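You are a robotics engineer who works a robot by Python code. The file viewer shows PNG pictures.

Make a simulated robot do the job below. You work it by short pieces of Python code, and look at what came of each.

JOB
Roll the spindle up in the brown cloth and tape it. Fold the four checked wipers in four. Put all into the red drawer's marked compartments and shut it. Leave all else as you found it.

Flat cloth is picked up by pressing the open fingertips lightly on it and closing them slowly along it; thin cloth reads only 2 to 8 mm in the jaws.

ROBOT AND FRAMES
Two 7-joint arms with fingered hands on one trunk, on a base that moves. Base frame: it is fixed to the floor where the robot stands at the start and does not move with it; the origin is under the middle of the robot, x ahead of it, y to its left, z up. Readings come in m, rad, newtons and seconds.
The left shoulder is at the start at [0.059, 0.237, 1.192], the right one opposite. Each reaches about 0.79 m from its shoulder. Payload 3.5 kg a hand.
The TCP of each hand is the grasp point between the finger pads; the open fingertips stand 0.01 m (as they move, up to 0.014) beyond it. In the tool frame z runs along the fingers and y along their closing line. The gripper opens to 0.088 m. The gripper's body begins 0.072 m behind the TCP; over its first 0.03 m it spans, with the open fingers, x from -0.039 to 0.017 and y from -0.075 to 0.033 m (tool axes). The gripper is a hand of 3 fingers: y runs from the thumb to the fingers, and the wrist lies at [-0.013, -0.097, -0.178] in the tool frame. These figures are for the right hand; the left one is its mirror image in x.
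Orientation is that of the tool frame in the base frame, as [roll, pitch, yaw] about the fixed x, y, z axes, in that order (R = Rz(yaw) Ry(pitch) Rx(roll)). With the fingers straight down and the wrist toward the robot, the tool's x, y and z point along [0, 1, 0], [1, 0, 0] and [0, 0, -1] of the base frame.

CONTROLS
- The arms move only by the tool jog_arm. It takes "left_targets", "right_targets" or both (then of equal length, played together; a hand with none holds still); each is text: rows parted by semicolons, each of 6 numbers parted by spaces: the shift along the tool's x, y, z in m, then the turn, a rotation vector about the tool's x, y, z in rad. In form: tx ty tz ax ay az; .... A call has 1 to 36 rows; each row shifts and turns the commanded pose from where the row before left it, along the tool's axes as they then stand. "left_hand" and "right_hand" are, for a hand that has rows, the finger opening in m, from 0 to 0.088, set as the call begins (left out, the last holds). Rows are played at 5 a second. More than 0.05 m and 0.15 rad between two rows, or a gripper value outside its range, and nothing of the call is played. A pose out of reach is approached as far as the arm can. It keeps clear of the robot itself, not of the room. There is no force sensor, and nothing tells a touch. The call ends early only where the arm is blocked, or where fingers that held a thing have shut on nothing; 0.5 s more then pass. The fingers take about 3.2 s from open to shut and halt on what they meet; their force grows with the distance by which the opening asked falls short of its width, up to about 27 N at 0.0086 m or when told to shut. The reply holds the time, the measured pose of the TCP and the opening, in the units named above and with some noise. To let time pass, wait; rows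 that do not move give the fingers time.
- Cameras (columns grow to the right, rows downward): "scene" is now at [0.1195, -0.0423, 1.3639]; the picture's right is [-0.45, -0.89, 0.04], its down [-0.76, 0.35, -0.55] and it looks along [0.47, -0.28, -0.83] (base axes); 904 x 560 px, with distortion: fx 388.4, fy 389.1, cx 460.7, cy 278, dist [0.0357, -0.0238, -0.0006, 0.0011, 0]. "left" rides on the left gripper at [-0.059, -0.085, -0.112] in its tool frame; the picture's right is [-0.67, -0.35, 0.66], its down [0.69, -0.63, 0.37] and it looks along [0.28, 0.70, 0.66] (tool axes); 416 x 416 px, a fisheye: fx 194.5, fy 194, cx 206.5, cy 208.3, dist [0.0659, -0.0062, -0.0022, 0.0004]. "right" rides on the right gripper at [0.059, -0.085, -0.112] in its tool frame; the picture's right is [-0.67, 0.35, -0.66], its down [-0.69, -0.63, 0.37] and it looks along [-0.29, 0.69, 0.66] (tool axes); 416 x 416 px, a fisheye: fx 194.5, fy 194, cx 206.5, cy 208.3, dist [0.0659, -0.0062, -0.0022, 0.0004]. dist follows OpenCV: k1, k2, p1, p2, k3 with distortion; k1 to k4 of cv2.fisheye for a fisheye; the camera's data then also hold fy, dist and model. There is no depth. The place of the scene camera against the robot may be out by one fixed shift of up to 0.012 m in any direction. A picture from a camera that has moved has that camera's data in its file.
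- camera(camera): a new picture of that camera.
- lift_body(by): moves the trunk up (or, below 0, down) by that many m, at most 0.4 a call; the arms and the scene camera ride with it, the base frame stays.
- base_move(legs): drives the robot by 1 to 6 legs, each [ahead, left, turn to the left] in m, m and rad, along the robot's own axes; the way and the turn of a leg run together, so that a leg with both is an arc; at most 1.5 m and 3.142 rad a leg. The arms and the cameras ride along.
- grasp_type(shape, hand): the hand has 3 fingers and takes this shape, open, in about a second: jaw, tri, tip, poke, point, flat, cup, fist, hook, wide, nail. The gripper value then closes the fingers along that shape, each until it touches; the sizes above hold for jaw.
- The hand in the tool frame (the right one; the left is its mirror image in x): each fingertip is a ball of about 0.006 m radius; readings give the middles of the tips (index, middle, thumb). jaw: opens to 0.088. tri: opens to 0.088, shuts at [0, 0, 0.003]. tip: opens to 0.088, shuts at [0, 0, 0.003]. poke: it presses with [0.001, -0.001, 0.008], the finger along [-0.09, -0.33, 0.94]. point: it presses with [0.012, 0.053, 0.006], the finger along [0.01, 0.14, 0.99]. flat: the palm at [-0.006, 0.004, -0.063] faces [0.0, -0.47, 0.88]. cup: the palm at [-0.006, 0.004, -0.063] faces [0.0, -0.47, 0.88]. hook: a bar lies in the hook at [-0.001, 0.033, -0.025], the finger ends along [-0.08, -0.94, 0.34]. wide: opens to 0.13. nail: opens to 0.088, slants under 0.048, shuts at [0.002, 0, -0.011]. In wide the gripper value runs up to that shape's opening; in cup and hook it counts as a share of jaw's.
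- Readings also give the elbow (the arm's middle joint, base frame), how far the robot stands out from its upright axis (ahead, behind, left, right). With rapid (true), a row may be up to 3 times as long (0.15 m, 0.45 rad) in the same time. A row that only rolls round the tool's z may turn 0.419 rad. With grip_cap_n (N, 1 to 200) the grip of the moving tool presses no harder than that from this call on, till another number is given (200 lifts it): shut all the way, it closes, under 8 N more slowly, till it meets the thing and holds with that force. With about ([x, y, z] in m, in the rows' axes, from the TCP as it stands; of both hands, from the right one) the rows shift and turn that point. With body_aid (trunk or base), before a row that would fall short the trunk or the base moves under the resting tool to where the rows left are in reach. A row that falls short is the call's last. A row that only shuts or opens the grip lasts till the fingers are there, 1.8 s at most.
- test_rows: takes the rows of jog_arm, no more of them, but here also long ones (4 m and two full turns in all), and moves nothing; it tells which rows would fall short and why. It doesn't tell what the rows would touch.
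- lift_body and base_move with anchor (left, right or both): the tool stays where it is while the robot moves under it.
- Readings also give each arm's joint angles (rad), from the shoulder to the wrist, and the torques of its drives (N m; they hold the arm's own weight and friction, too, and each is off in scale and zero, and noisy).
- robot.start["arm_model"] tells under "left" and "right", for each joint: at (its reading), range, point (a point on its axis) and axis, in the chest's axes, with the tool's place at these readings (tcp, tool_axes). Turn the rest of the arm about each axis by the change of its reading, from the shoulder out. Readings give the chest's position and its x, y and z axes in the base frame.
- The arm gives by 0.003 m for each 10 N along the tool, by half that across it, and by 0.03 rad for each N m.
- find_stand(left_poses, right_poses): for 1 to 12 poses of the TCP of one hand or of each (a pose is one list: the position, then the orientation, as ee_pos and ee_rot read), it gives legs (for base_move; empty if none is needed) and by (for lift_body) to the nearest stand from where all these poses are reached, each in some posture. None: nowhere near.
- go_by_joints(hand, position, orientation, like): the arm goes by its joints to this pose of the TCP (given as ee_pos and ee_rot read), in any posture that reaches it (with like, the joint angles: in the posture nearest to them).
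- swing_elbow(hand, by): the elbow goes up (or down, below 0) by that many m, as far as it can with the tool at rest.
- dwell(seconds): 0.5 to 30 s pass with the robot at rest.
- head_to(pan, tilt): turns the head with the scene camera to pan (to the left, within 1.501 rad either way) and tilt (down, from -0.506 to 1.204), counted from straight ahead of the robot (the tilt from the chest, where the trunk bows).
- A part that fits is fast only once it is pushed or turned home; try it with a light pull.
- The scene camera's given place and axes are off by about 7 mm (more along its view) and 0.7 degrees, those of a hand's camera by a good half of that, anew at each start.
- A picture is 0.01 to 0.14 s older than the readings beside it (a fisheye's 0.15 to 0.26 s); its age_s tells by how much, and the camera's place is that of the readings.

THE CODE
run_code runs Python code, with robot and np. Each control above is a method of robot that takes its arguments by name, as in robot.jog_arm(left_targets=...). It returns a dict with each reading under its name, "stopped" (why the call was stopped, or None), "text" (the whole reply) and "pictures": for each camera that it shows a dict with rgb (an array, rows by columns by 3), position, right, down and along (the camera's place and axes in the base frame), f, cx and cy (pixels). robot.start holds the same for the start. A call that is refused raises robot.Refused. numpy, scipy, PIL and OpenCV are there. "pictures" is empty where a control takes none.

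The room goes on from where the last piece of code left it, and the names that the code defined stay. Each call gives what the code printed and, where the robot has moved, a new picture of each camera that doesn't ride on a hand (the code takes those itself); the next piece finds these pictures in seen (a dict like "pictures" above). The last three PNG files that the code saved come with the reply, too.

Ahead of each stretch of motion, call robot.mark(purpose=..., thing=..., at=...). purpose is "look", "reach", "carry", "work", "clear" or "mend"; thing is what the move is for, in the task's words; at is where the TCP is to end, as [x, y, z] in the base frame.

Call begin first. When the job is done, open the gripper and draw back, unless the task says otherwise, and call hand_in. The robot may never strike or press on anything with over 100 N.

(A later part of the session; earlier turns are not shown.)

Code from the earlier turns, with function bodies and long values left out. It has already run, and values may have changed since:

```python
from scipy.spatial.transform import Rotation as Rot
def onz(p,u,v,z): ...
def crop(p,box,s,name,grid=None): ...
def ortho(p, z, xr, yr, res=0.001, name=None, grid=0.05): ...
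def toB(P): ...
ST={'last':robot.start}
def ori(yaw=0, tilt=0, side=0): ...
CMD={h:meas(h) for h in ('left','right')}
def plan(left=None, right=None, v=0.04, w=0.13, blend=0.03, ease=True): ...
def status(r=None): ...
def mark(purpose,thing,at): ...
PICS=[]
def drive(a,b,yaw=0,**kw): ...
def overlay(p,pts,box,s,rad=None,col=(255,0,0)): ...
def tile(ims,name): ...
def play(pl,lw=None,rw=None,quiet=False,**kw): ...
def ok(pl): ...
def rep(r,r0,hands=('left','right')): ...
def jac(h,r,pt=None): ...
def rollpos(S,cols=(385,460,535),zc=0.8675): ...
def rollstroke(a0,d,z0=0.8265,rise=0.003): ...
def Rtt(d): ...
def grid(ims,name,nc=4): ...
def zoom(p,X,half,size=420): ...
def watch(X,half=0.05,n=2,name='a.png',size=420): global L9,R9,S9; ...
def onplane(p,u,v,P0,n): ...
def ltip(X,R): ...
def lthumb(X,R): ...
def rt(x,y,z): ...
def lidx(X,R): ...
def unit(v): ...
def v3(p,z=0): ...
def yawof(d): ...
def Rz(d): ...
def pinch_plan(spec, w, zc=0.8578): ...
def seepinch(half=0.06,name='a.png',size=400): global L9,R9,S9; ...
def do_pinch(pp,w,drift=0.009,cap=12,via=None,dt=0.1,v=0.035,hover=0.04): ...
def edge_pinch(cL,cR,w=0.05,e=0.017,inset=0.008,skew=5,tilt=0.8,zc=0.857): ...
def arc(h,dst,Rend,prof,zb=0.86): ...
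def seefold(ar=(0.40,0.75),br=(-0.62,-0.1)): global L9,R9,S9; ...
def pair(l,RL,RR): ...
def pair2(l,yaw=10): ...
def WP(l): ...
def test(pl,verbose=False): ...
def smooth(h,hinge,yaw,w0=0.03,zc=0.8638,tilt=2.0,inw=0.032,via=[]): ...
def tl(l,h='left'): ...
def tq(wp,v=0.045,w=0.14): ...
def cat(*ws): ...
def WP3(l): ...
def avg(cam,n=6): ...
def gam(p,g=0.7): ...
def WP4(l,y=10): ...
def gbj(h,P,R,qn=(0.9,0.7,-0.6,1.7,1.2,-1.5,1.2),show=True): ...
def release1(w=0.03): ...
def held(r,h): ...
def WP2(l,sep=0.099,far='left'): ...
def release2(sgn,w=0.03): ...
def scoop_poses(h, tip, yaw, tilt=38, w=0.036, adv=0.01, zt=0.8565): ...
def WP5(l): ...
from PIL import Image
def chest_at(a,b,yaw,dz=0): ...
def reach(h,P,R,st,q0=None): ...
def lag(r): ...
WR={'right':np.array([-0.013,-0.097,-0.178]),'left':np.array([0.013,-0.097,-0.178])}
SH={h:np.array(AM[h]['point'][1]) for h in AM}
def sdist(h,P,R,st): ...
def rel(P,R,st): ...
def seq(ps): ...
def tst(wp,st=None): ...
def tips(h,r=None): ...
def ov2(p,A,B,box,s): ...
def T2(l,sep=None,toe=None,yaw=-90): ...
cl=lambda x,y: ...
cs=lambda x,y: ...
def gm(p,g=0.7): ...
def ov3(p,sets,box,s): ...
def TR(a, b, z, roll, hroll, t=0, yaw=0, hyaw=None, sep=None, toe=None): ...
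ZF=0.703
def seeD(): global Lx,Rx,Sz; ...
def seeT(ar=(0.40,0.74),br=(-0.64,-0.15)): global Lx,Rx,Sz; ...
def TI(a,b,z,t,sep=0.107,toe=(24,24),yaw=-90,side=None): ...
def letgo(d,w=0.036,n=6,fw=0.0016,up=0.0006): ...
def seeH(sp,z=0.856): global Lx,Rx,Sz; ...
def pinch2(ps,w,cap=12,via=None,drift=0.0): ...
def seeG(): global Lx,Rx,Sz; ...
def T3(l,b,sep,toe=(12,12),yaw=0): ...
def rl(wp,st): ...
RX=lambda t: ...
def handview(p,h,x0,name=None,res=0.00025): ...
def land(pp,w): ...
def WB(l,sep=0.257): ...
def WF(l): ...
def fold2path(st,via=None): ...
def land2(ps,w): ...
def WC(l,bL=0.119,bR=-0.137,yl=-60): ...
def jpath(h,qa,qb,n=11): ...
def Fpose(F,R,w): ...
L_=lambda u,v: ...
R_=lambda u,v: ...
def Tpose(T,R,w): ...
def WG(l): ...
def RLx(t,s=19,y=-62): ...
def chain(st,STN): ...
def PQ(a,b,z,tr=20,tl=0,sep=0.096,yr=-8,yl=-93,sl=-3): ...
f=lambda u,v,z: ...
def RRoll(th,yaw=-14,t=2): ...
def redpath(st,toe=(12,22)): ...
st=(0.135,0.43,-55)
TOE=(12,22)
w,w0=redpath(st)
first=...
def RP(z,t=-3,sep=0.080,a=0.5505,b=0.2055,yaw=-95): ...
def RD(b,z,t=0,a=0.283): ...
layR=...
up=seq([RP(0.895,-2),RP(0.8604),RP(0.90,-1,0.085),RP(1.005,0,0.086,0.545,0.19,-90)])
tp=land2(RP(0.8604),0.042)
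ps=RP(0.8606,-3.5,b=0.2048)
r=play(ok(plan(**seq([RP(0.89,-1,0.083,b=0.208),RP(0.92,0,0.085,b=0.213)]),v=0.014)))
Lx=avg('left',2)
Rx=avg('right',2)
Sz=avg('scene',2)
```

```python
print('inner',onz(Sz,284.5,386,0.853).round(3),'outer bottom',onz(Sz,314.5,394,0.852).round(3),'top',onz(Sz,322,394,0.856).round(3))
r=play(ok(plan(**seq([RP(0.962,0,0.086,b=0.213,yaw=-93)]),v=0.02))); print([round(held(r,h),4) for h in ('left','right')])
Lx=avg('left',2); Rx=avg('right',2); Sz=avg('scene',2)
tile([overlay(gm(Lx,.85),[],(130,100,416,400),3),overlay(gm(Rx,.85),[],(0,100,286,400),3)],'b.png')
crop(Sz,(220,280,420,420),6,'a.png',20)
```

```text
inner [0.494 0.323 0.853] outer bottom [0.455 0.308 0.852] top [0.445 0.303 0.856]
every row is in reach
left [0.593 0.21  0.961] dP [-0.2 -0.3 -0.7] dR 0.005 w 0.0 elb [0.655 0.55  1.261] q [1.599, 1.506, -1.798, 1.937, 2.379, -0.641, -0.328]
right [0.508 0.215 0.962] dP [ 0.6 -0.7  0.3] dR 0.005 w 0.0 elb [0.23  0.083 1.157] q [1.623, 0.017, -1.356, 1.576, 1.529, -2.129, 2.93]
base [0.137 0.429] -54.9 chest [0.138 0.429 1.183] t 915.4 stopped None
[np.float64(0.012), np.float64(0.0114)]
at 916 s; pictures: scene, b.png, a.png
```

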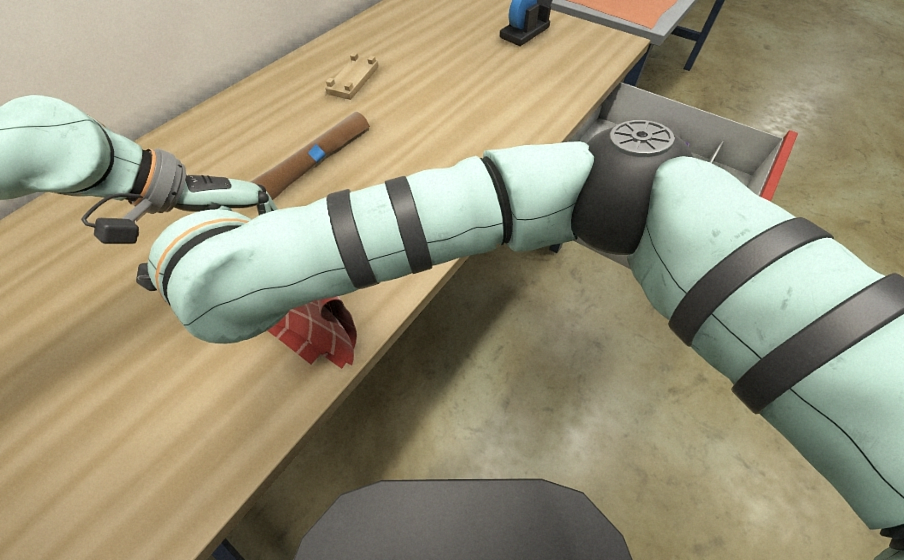

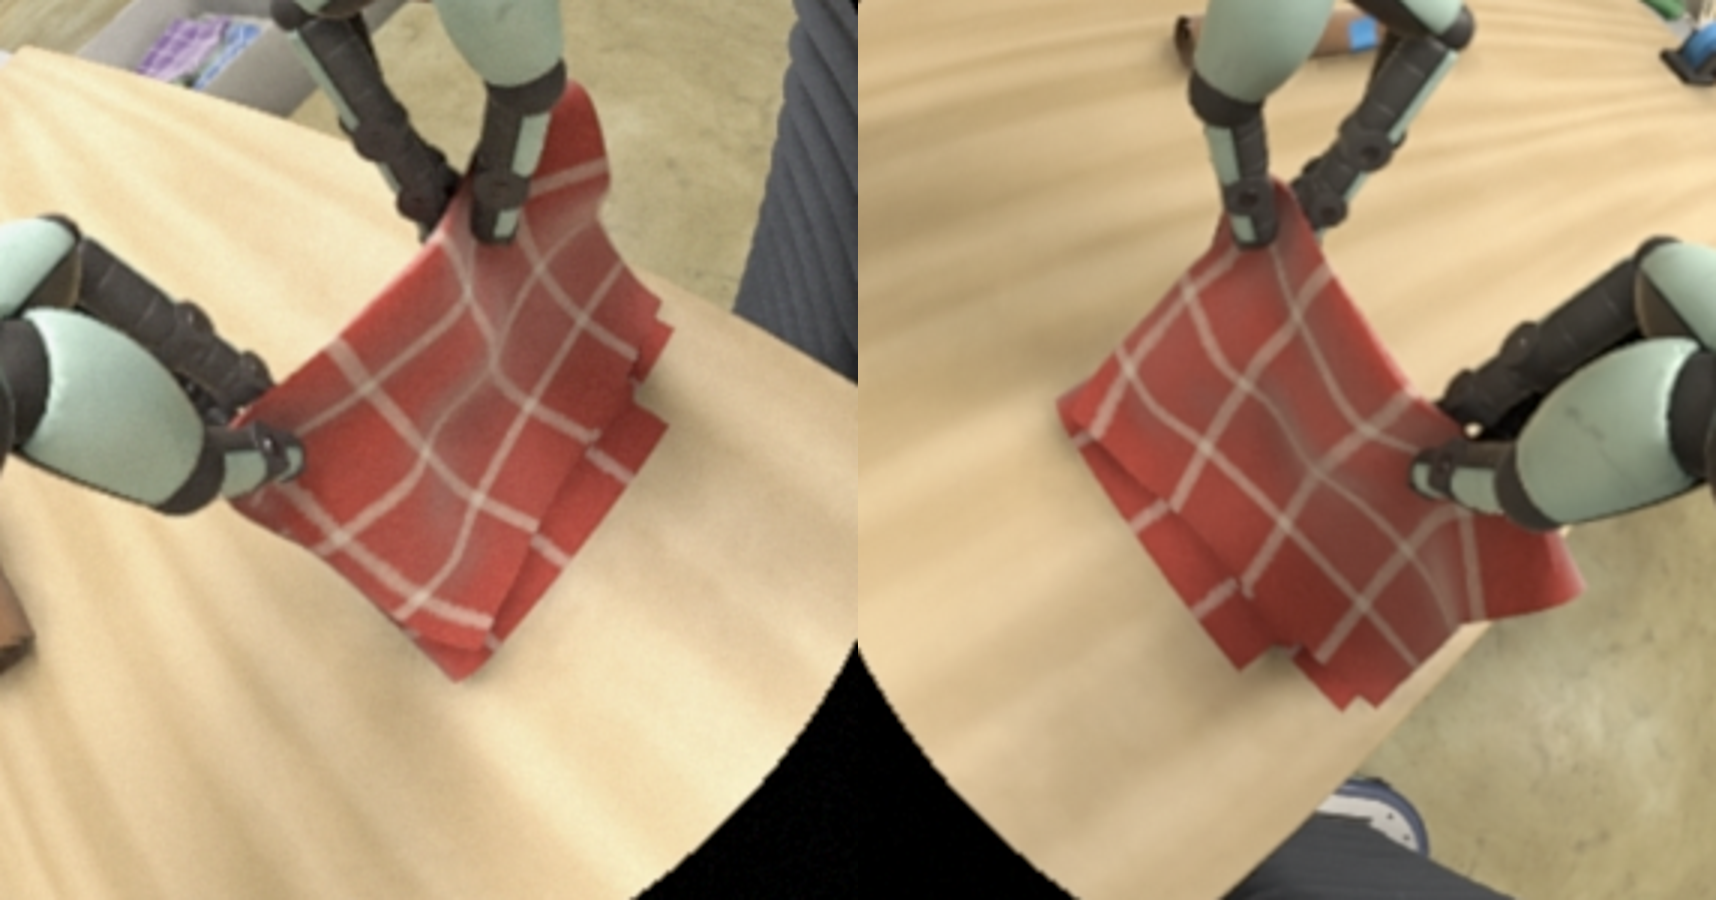

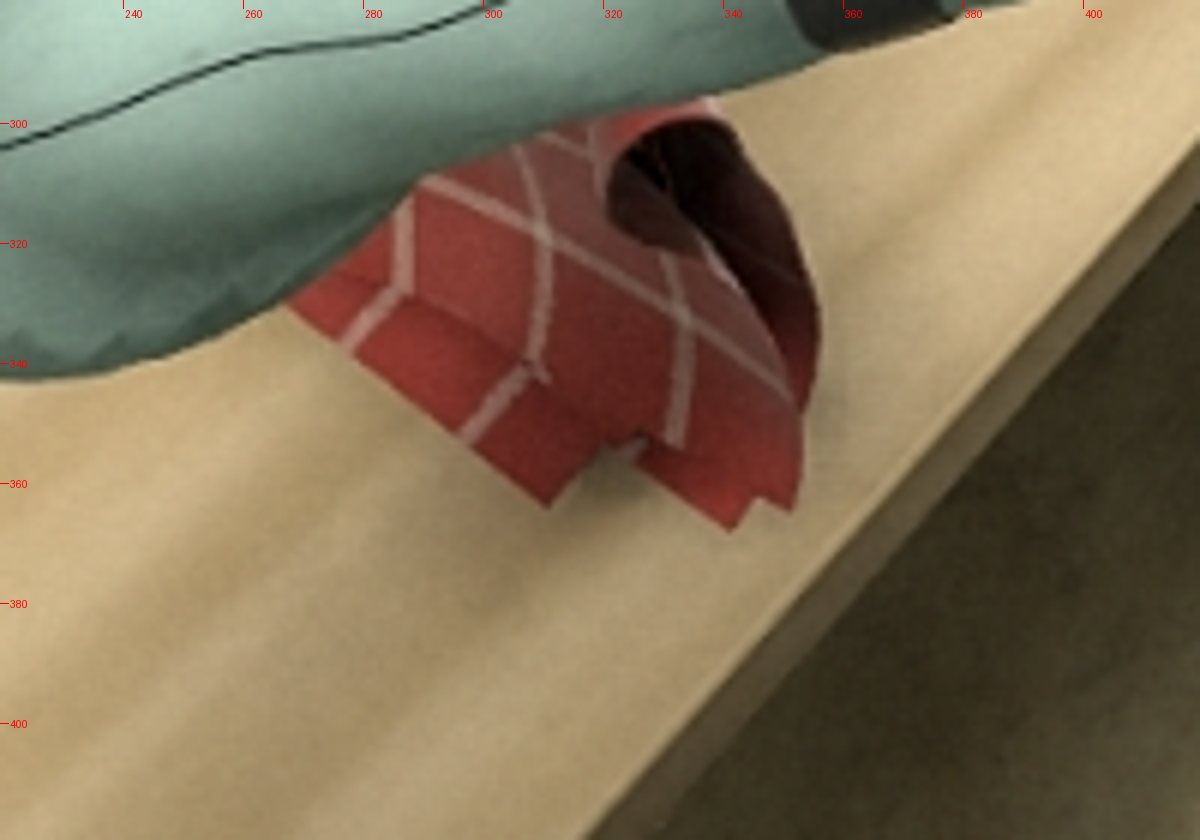

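```python
def RD(b,z,t=0,a=0.275): return TI(a,b,z,t,sep=0.086,toe=(15,19),yaw=-90,side=10)
STN=(0.195,0.15,-76)
layR=seq([RD(-0.205,0.995,0,0.285),RD(-0.195,0.90),RD(-0.215,0.877),RD(-0.265,0.862),RD(-0.33,0.838),RD(-0.375,0.802,2),RD(-0.395,0.767,4),RD(-0.405,0.74,5)])
up=seq([RP(1.005,0,0.086,0.54,0.195,-90)]); rr=rl(layR,STN)
print(rr['left'][0][0],rr['right'][0][0],tq(cat(up,rr)))
mark('carry','red checked wiper',[0.275,-0.405,0.74])
first={h:[(rr[h][0][0]+[0,0,0.012],rr[h][0][1])] for h in rr}
r=play(ok(plan(**cat(up,first),v=0.028,blend=0.03)),quiet=True)
drive(*STN)
print(tq({h:layR[h][1:] for h in layR}))
r=play(ok(plan(**{h:layR[h][1:4] for h in layR},v=[0.026,0.02,0.02],blend=0.015))); print([round(held(r,h),4) for h in ('left','right')])
Lx=avg('left',2); Rx=avg('right',2); Sz=avg('scene',2)
tile([overlay(gm(Lx,.85),[],(130,80,416,380),3),overlay(gm(Rx,.8),[],(0,100,286,400),3)],'b.png')
```

```text
[0.388 0.145 0.995] [0.308 0.114 0.995] (15, 'OK')
every row is in reach
left [ 0.325 -0.205  1.007] dP [0. 0. 0.] dR 0.000 w 0.0 elb [ 0.632 -0.043  1.32 ] q [1.983, 1.031, -1.859, 2.367, 1.126, -0.881, 1.901]
right [ 0.239 -0.205  1.006] dP [0. 0. 0.] dR 0.000 w 0.0 elb [-0.089 -0.255  1.16 ] q [1.358, 0.829, -1.157, 2.473, 1.497, -2.021, 2.492]
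base [0.193 0.155] -76.1 chest [0.193 0.15  1.183] t 920.8 stopped None
(10, 'OK')
every row is in reach
left [ 0.317 -0.263  0.863] dP [-1.   1.9  0.6] dR 0.007 w 0.0 elb [ 0.604 -0.098  1.204] q [1.618, 0.759, -1.901, 1.981, 0.744, -0.785, 1.934]
right [ 0.232 -0.263  0.863] dP [0.  2.3 0.5] dR 0.003 w 0.0 elb [-0.123 -0.223  1.075] q [1.044, 0.829, -1.325, 2.175, 0.88, -1.55, 2.101]
base [0.193 0.155] -76.1 chest [0.193 0.151 1.183] t 923.8 stopped None
[np.float64(0.0126), np.float64(0.0114)]
at 924 s; pictures: scene, b.png
```

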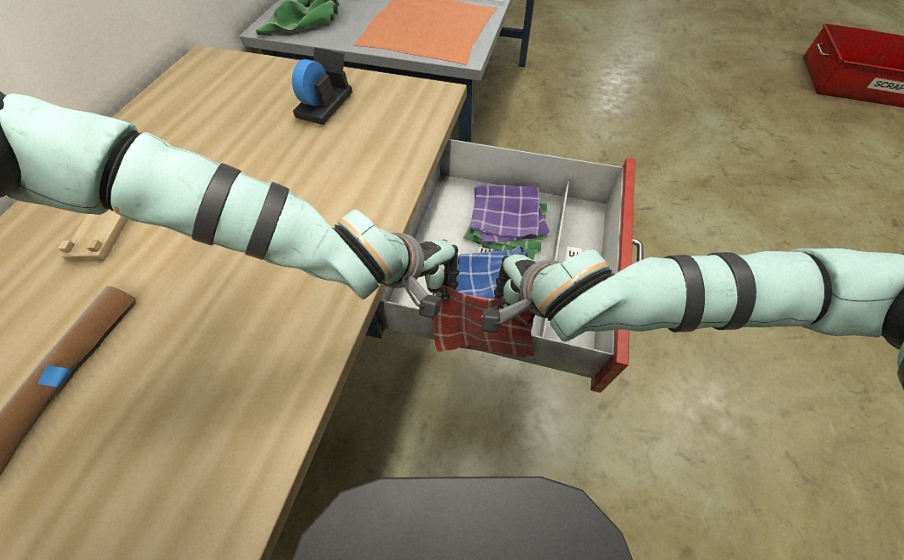

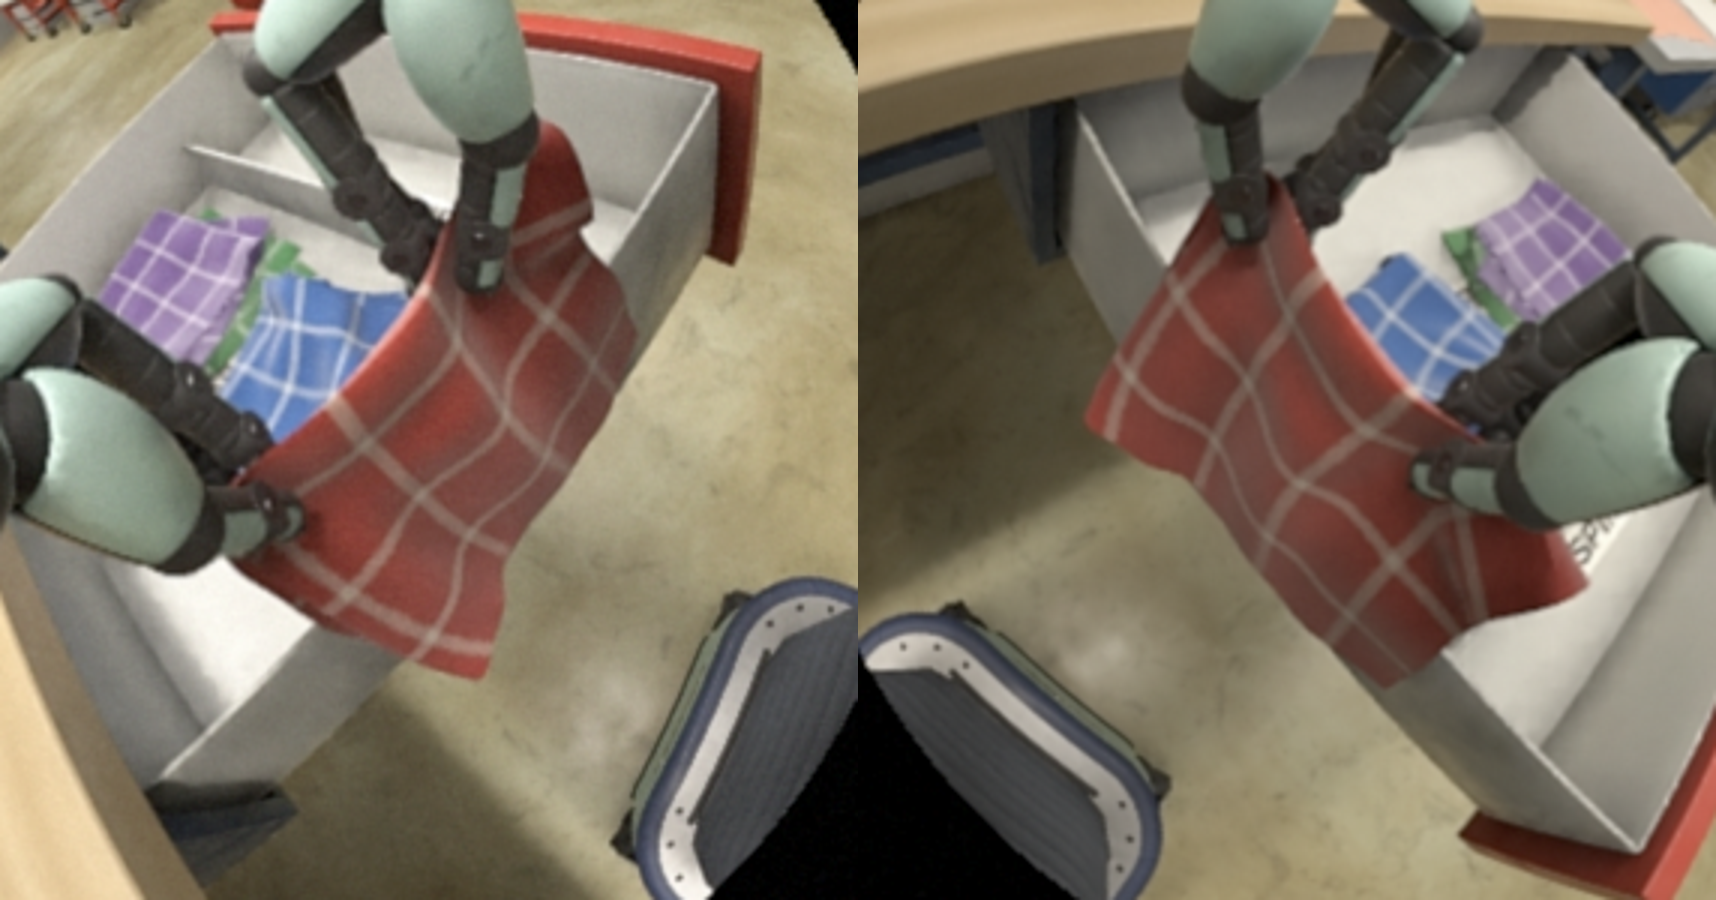

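```python
w=seq([RD(-0.31,0.836),RD(-0.345,0.808,1),RD(-0.369,0.78,3),RD(-0.385,0.755,5),RD(-0.393,0.739,6)])
r=play(ok(plan(**w,v=0.017,blend=0.01))); print([round(held(r,h),4) for h in ('left','right')])
Lx=avg('left',2); Rx=avg('right',2); Sz=avg('scene',2)
tile([overlay(gm(Lx,.85),[],(130,80,416,400),2.9),overlay(gm(Rx,.8),[],(0,100,286,416),2.9)],'b.png')
```

```text
every row is in reach
left [ 0.317 -0.392  0.74 ] dP [-1.5  1.1  0.6] dR 0.005 w 0.0 elb [ 0.521 -0.119  1.091] q [1.354, 0.37, -1.895, 1.1, 0.583, -0.328, 1.648]
right [ 0.232 -0.391  0.74 ] dP [-0.4  2.2  0.9] dR 0.004 w 0.0 elb [-0.086 -0.212  1.033] q [0.972, 0.656, -1.395, 1.478, 0.489, -0.918, 1.782]
base [0.193 0.155] -76.1 chest [0.193 0.151 1.183] t 927.1 stopped None
[np.float64(0.012), np.float64(0.0114)]
at 927 s; pictures: scene, b.png
```

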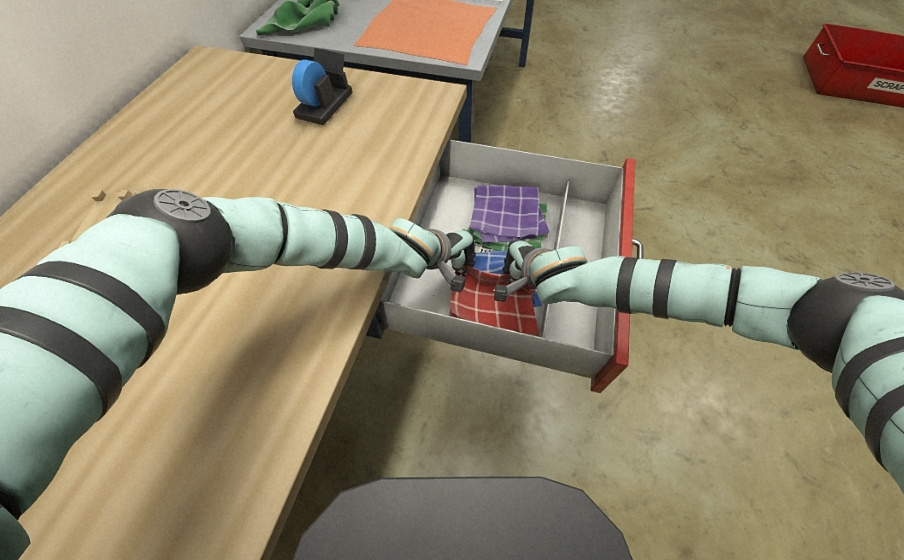

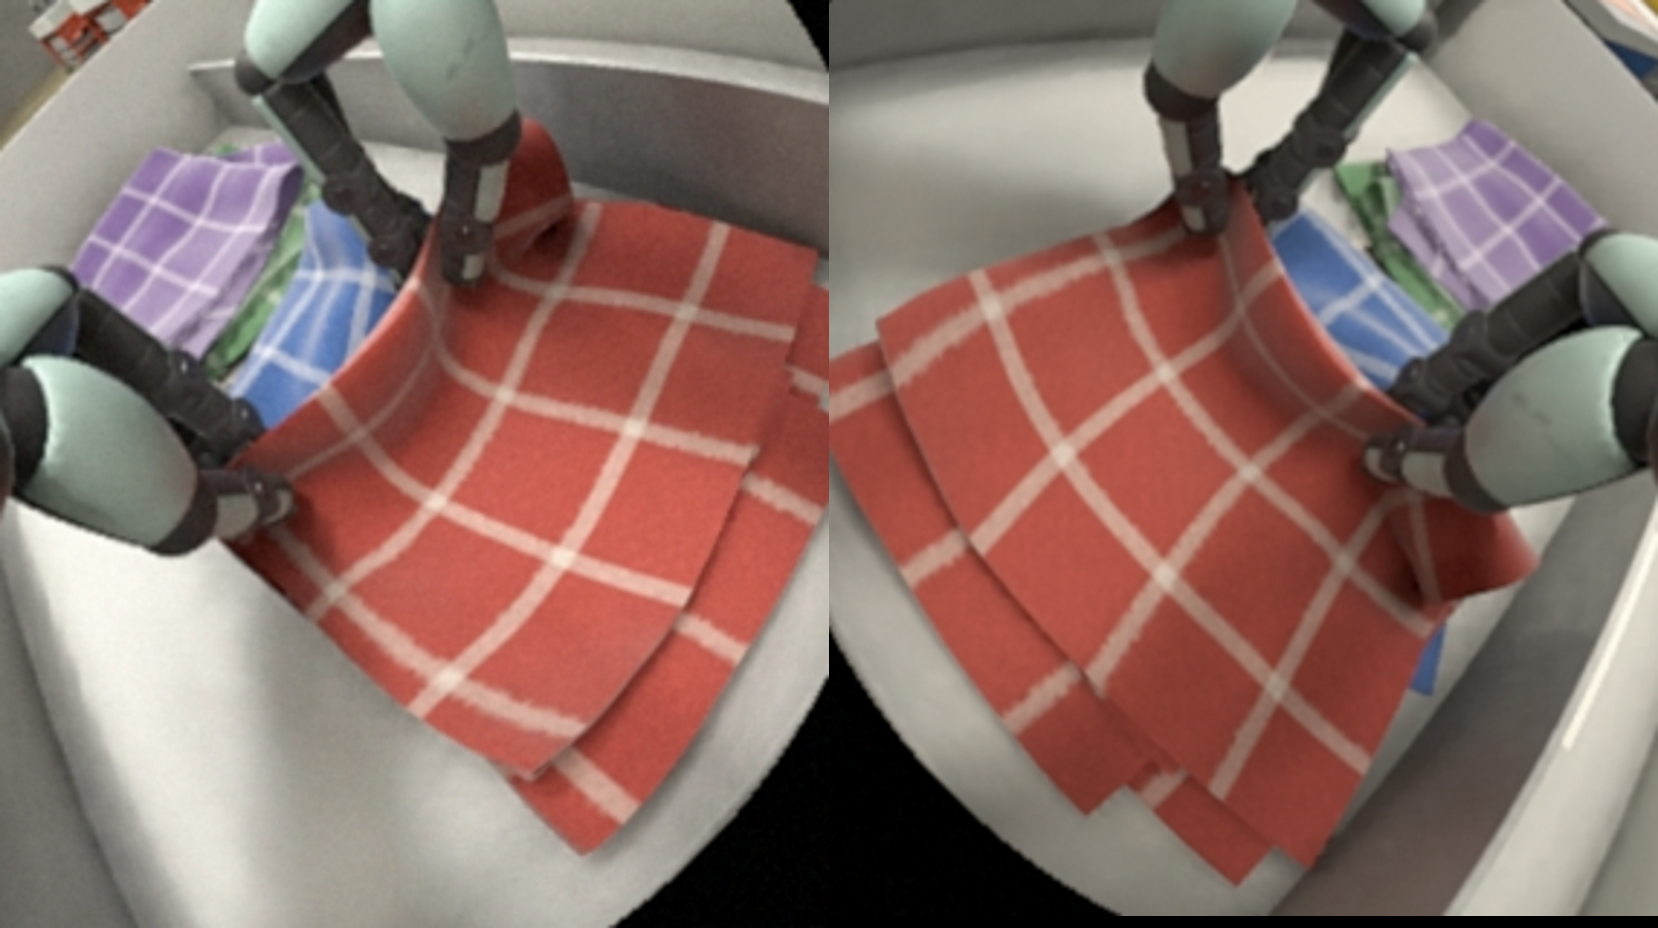

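```python
f=lambda u,v,z: onz(Rx,(u-829)/2.9,100+v/2.9,z).round(3)
print('top',f(1312,868,0.712),'outer bottom',f(1237,885,0.705),'inner bottom',f(1088,815,0.707))
r0=ST['last']
r=play(ok(plan(**seq([RD(-0.394,0.731,7)]),v=0.006)),quiet=True); rep(r,r0)
mark('clear','red checked wiper',[0.275,-0.39,0.90])
pl=seq([RD(-0.394,0.731+0.0002*i,7+0.3*i) for i in range(1,10)])
r=play(ok(pl),lw=0.05,rw=0.05,quiet=True); rep(r,r0)
wp=cat(seq([RD(-0.394,0.775,8)]),dict(left=[([0.325,-0.385,0.85],ori(-100,4,-8)),([0.38,-0.33,0.94],ori(-80,2,-4))],right=[([0.225,-0.39,0.85],ori(-72,4,10)),([0.19,-0.37,0.94],ori(-66,2,6))]))
r=play(ok(plan(**wp,v=[0.016,0.035,0.04],blend=0.02)))
seeD()
```

```text
top [ 0.163 -0.297  0.712] outer bottom [ 0.171 -0.282  0.705] inner bottom [ 0.208 -0.27   0.707]
every row is in reach
left cmd 0.7310 meas 0.7316 F [ 0.2 -0.5 -0.2] dt [-0.23 -0.13  0.08  0.24  0.    0.06 -0.01] [0.002 0.003 0.003]
right cmd 0.7310 meas 0.7322 F [-1.   1.1  2.3] dt [-0.25 -1.1  -0.24 -0.34  0.06 -0.04 -0.03] [0.004 0.004 0.003]
every row is in reach
left cmd 0.7328 meas 0.7340 F [ 2.1 -2.7 -3. ] dt [ 0.59 -1.97  0.77  1.69  0.12  0.59  0.1 ] [0.003 0.002 0.002]
right cmd 0.7328 meas 0.7332 F [-2.6 -0.6 -0.3] dt [ 0.93 -2.75  0.28  1.04  0.04  0.39  0.03] [0.003 0.003 0.003]
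every row is in reach
left [ 0.381 -0.328  0.941] dP [0.8 2.  0.8] dR 0.005 w 0.0496 elb [ 0.596 -0.094  1.27 ] q [1.831, 0.801, -1.902, 1.922, 1.122, -1.084, 2.14]
right [ 0.191 -0.368  0.94 ] dP [1.3 2.  0.2] dR 0.005 w 0.0507 elb [-0.158 -0.23   1.164] q [1.265, 1.059, -1.286, 2.025, 1.117, -1.234, 1.653]
base [0.193 0.155] -76.1 chest [0.193 0.151 1.184] t 932.9 stopped None
at 933 s; pictures: scene, b.png, c.png
```

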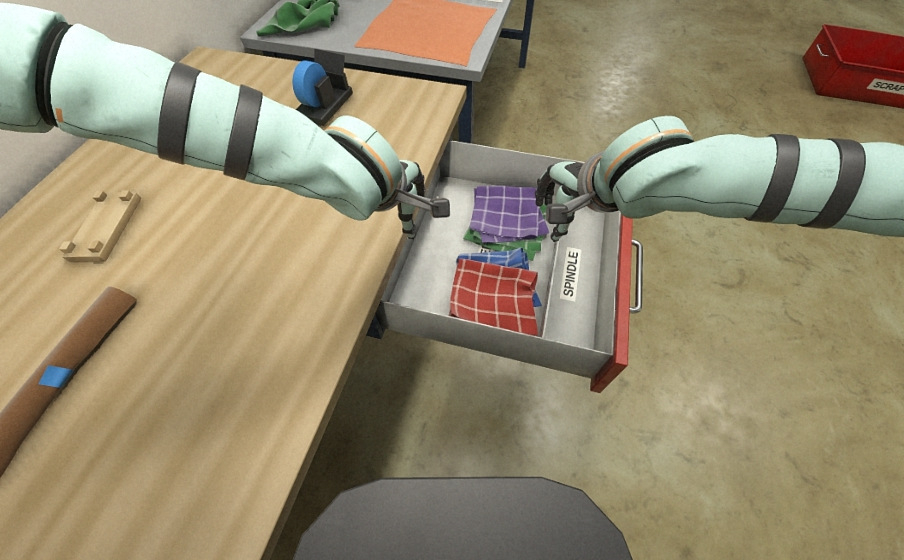

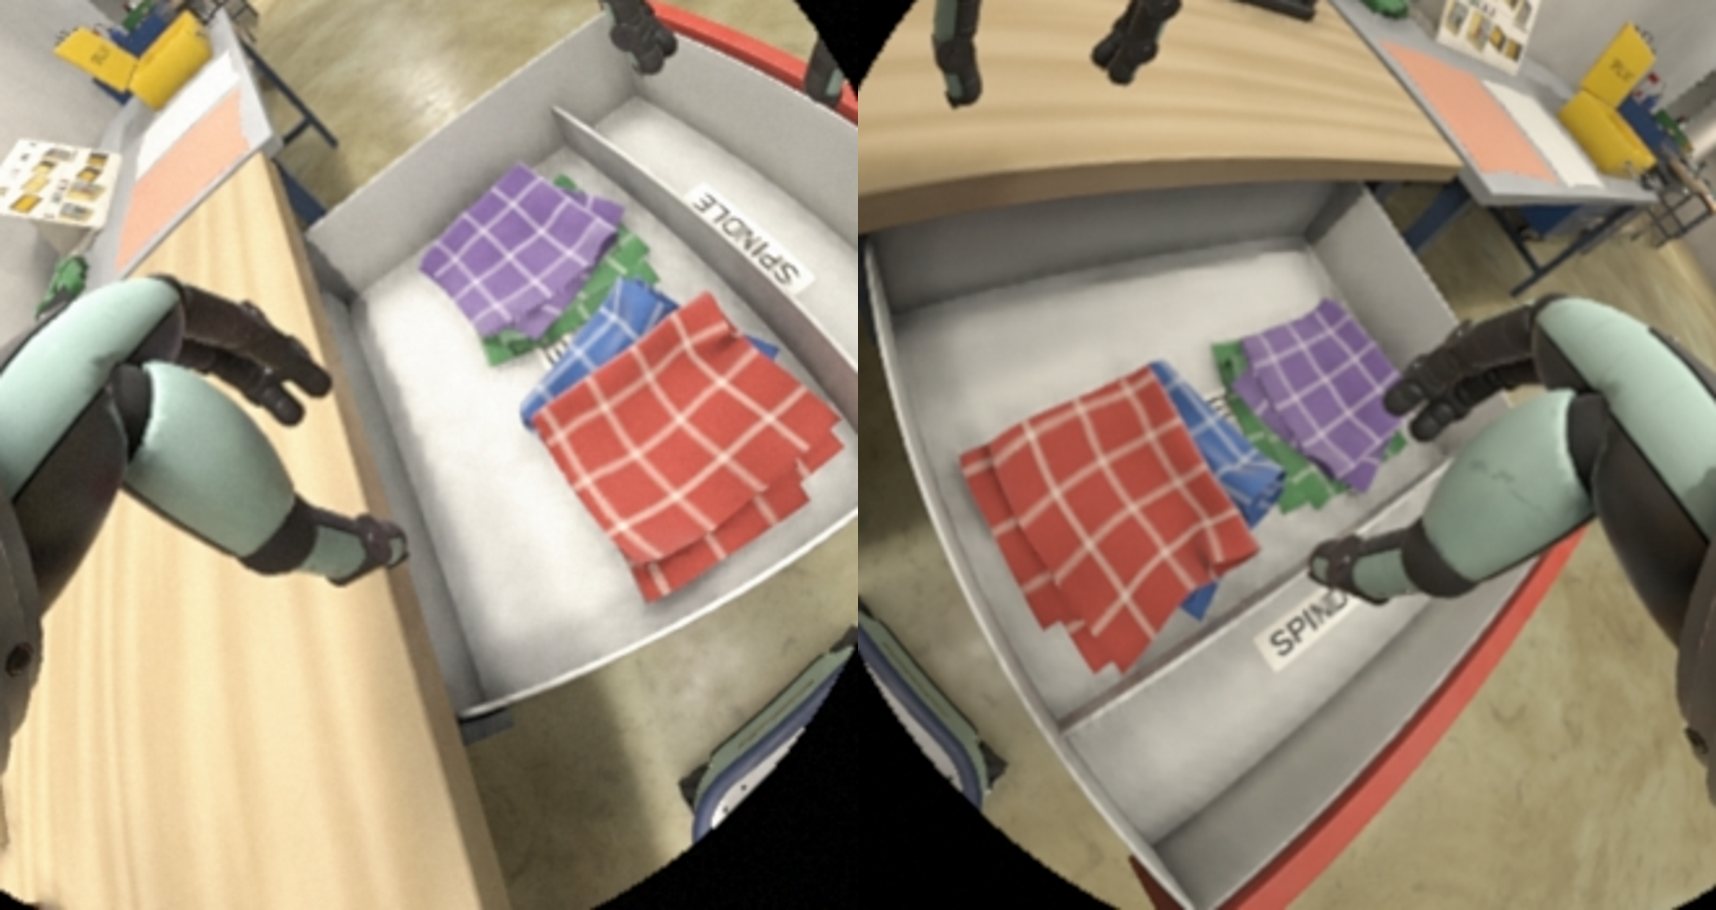

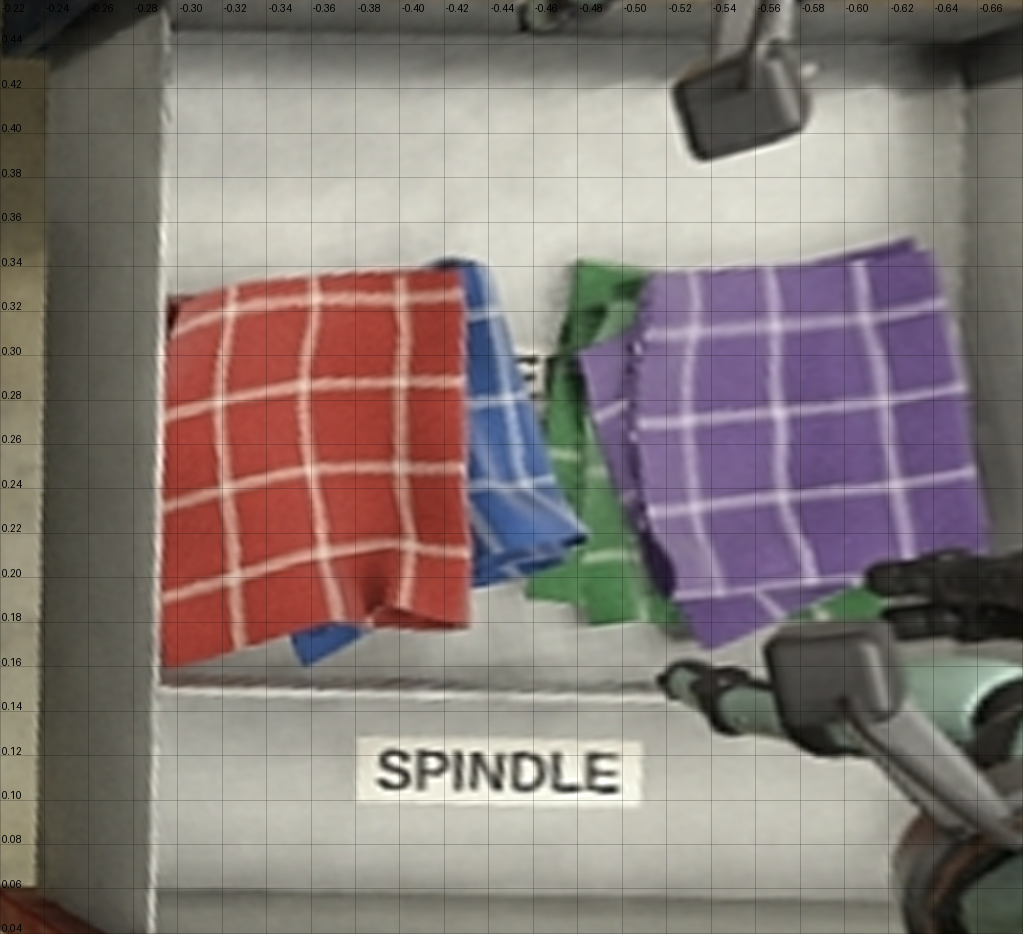

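```python
p=robot.start['pictures']['scene']; Image.fromarray(p['rgb']).save('a.png')
sc=[i for i,q in enumerate(PICS) if q['rgb'].shape[1]==904]
print(len(PICS),sc[:40])
ims=[]
for i in sc[1:40:5]:
    q=PICS[i]
    try:
        ortho(q,0.865,(0.45,1.0),(-0.42,0.25),0.0012,'t.png',0.05); ims.append(Image.open('t.png').copy())
    except Exception as e: print(i,e)
grid(ims[:6],'b.png',3)
```

```text
1033 [0, 1, 4, 7, 12, 17, 20, 23, 27, 30, 33, 36, 39, 44, 47, 50, 53, 56, 59, 62, 65, 68, 72, 75, 78, 81, 84, 87, 90, 93, 96, 99, 102, 105, 108, 111, 114, 117, 120, 123]
at 933 s; pictures: a.png, t.png, b.png
```

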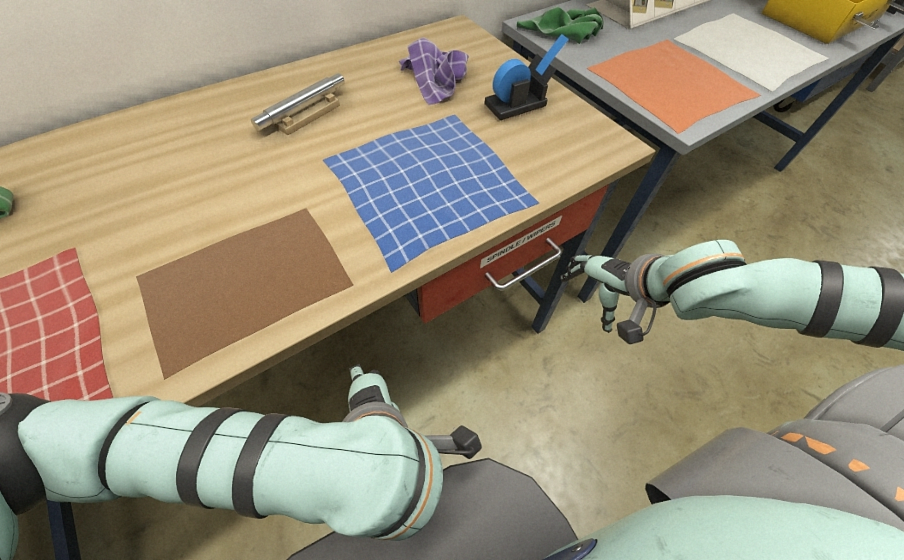

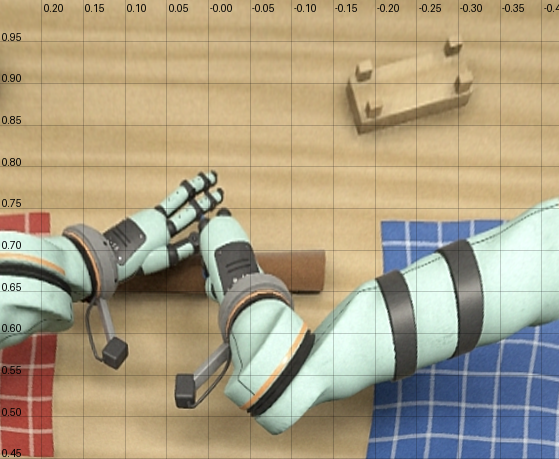

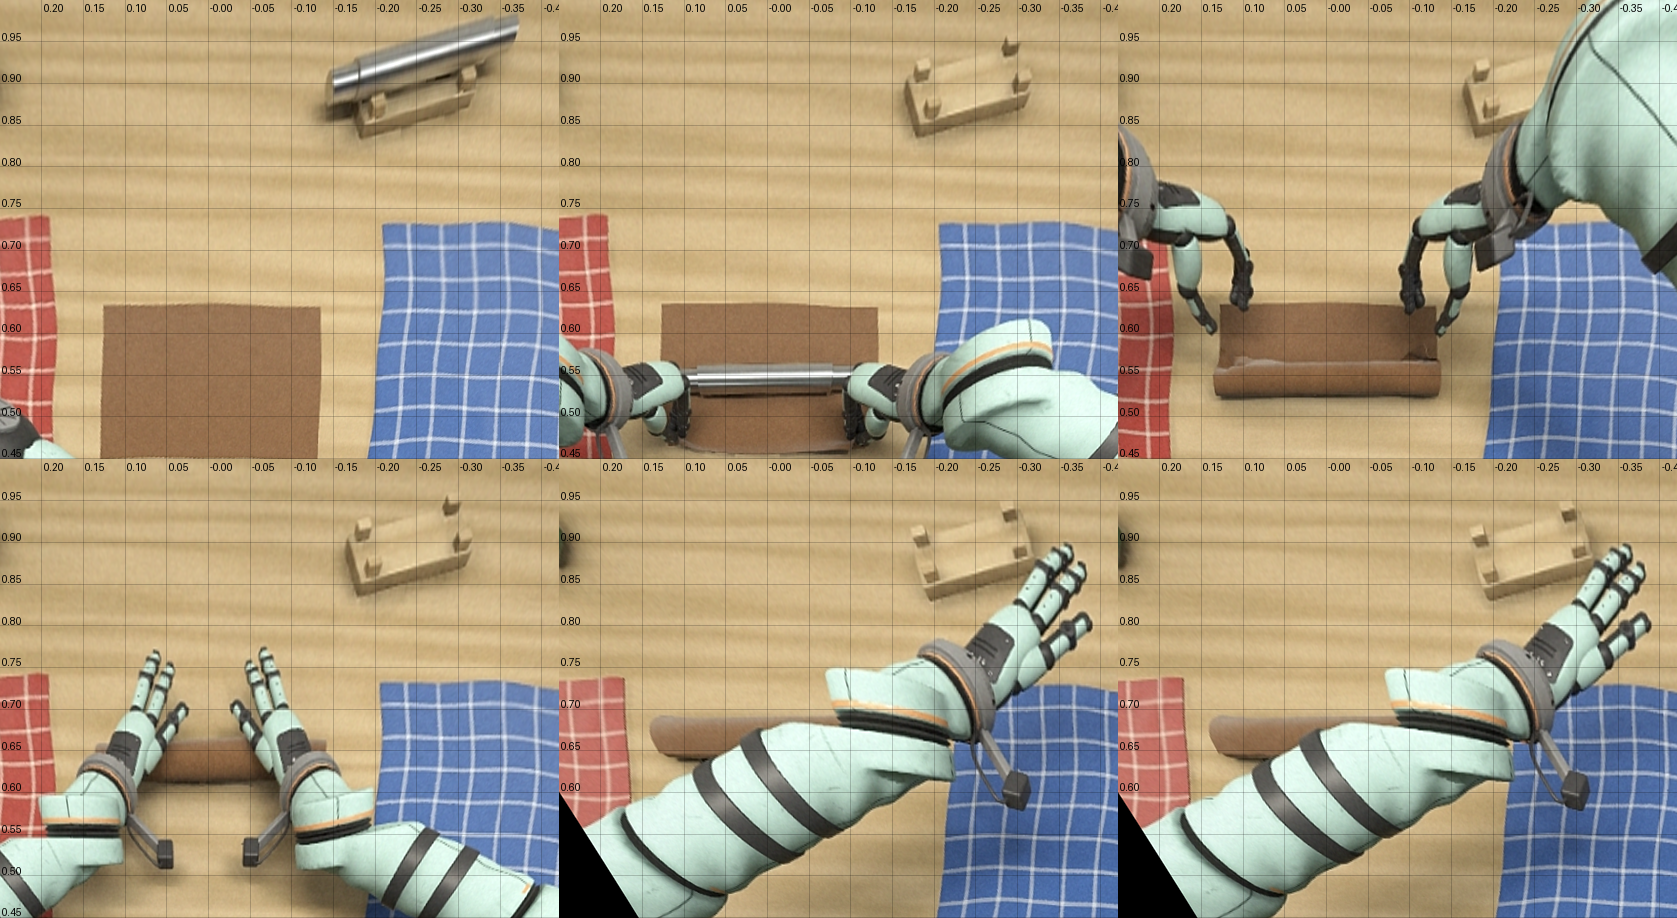

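```python
status()
```

```text
left [ 0.381 -0.328  0.941] dP [0.8 2.  0.8] dR 0.005 w 0.0496 elb [ 0.596 -0.094  1.27 ] q [1.831, 0.801, -1.902, 1.922, 1.122, -1.084, 2.14]
right [ 0.191 -0.368  0.94 ] dP [1.3 2.  0.2] dR 0.005 w 0.0507 elb [-0.158 -0.23   1.164] q [1.265, 1.059, -1.286, 2.025, 1.117, -1.234, 1.653]
base [0.193 0.155] -76.1 chest [0.193 0.151 1.184] t 932.9 stopped None
at 933 s; pictures: none, as the robot has not moved
```

```python
Sz=avg('scene',3); Image.fromarray(Sz['rgb']).resize((1356,840),Image.BICUBIC).save('a.png')
Lx=avg('left',3); Rx=avg('right',3)
tile([overlay(gm(Lx,.85),[],(0,0,416,416),1.8),overlay(gm(Rx,.85),[],(0,0,416,416),1.8)],'b.png')
ortho(Sz,ZF+0.006,(-0.06,0.46),(-0.72,-0.20),0.0006,'c.png',0.02)
print(WR, SH)
print(ST['last']['text'])
```

```text
{'right': array([-0.013, -0.097, -0.178]), 'left': array([ 0.013, -0.097, -0.178])} {'left': array([0.057, 0.239, 0.012]), 'right': array([ 0.028, -0.238,  0.004])}
time_s: 932.9
left_ee_pos: [0.4242, -0.2696, 0.9408]
left_ee_rot: [3.107, 0.07, 0.312]
left_width: 0.0496
left_shape: jaw
left_fingertips: [[-0.0048, 0.031, 0.0029], [0.0099, 0.0314, 0.0024], [0.0004, -0.0332, 0.0024]]
left_joint angles: [1.831, 0.801, -1.902, 1.922, 1.122, -1.084, 2.14]
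left_joint torques: [13.61, 4.12, 5.11, -1.16, -0.22, -0.07, -0.04]
left_elbow: [0.603, -0.007, 1.27]
right_ee_pos: [0.2424, -0.3365, 0.9402]
right_ee_rot: [3.103, -0.105, 0.571]
right_width: 0.0507
right_shape: jaw
right_fingertips: [[0.0053, 0.0307, 0.0033], [-0.0089, 0.0307, 0.0032], [0.0006, -0.0315, 0.0034]]
right_joint angles: [1.265, 1.059, -1.286, 2.025, 1.117, -1.234, 1.653]
right_joint torques: [12.06, 5.63, 5.33, -0.04, -0.28, 0.08, 0.01]
right_elbow: [-0.123, -0.25, 1.164]
left joints allow a turn about the tool's z of: [4.538, -1.745]
right joints allow a turn about the tool's z of: [1.047, -0.698]
trunk travel left (down, up): [-0.259, 0.195]
robot x, y, heading: [0.1688, 0.1817, -1.183]
stands out: [0.57, 0.25, 0.4, 0.5]
chest position: [0.1689, 0.1775, 1.184]
chest axes: [[0.3801, -0.919, -0.1044], [0.9241, 0.3821, 0.0005], [0.0394, -0.0967, 0.9945]]
head pan, tilt: [0.002, 0.899]
at 933 s; pictures: a.png, b.png, c.png
```

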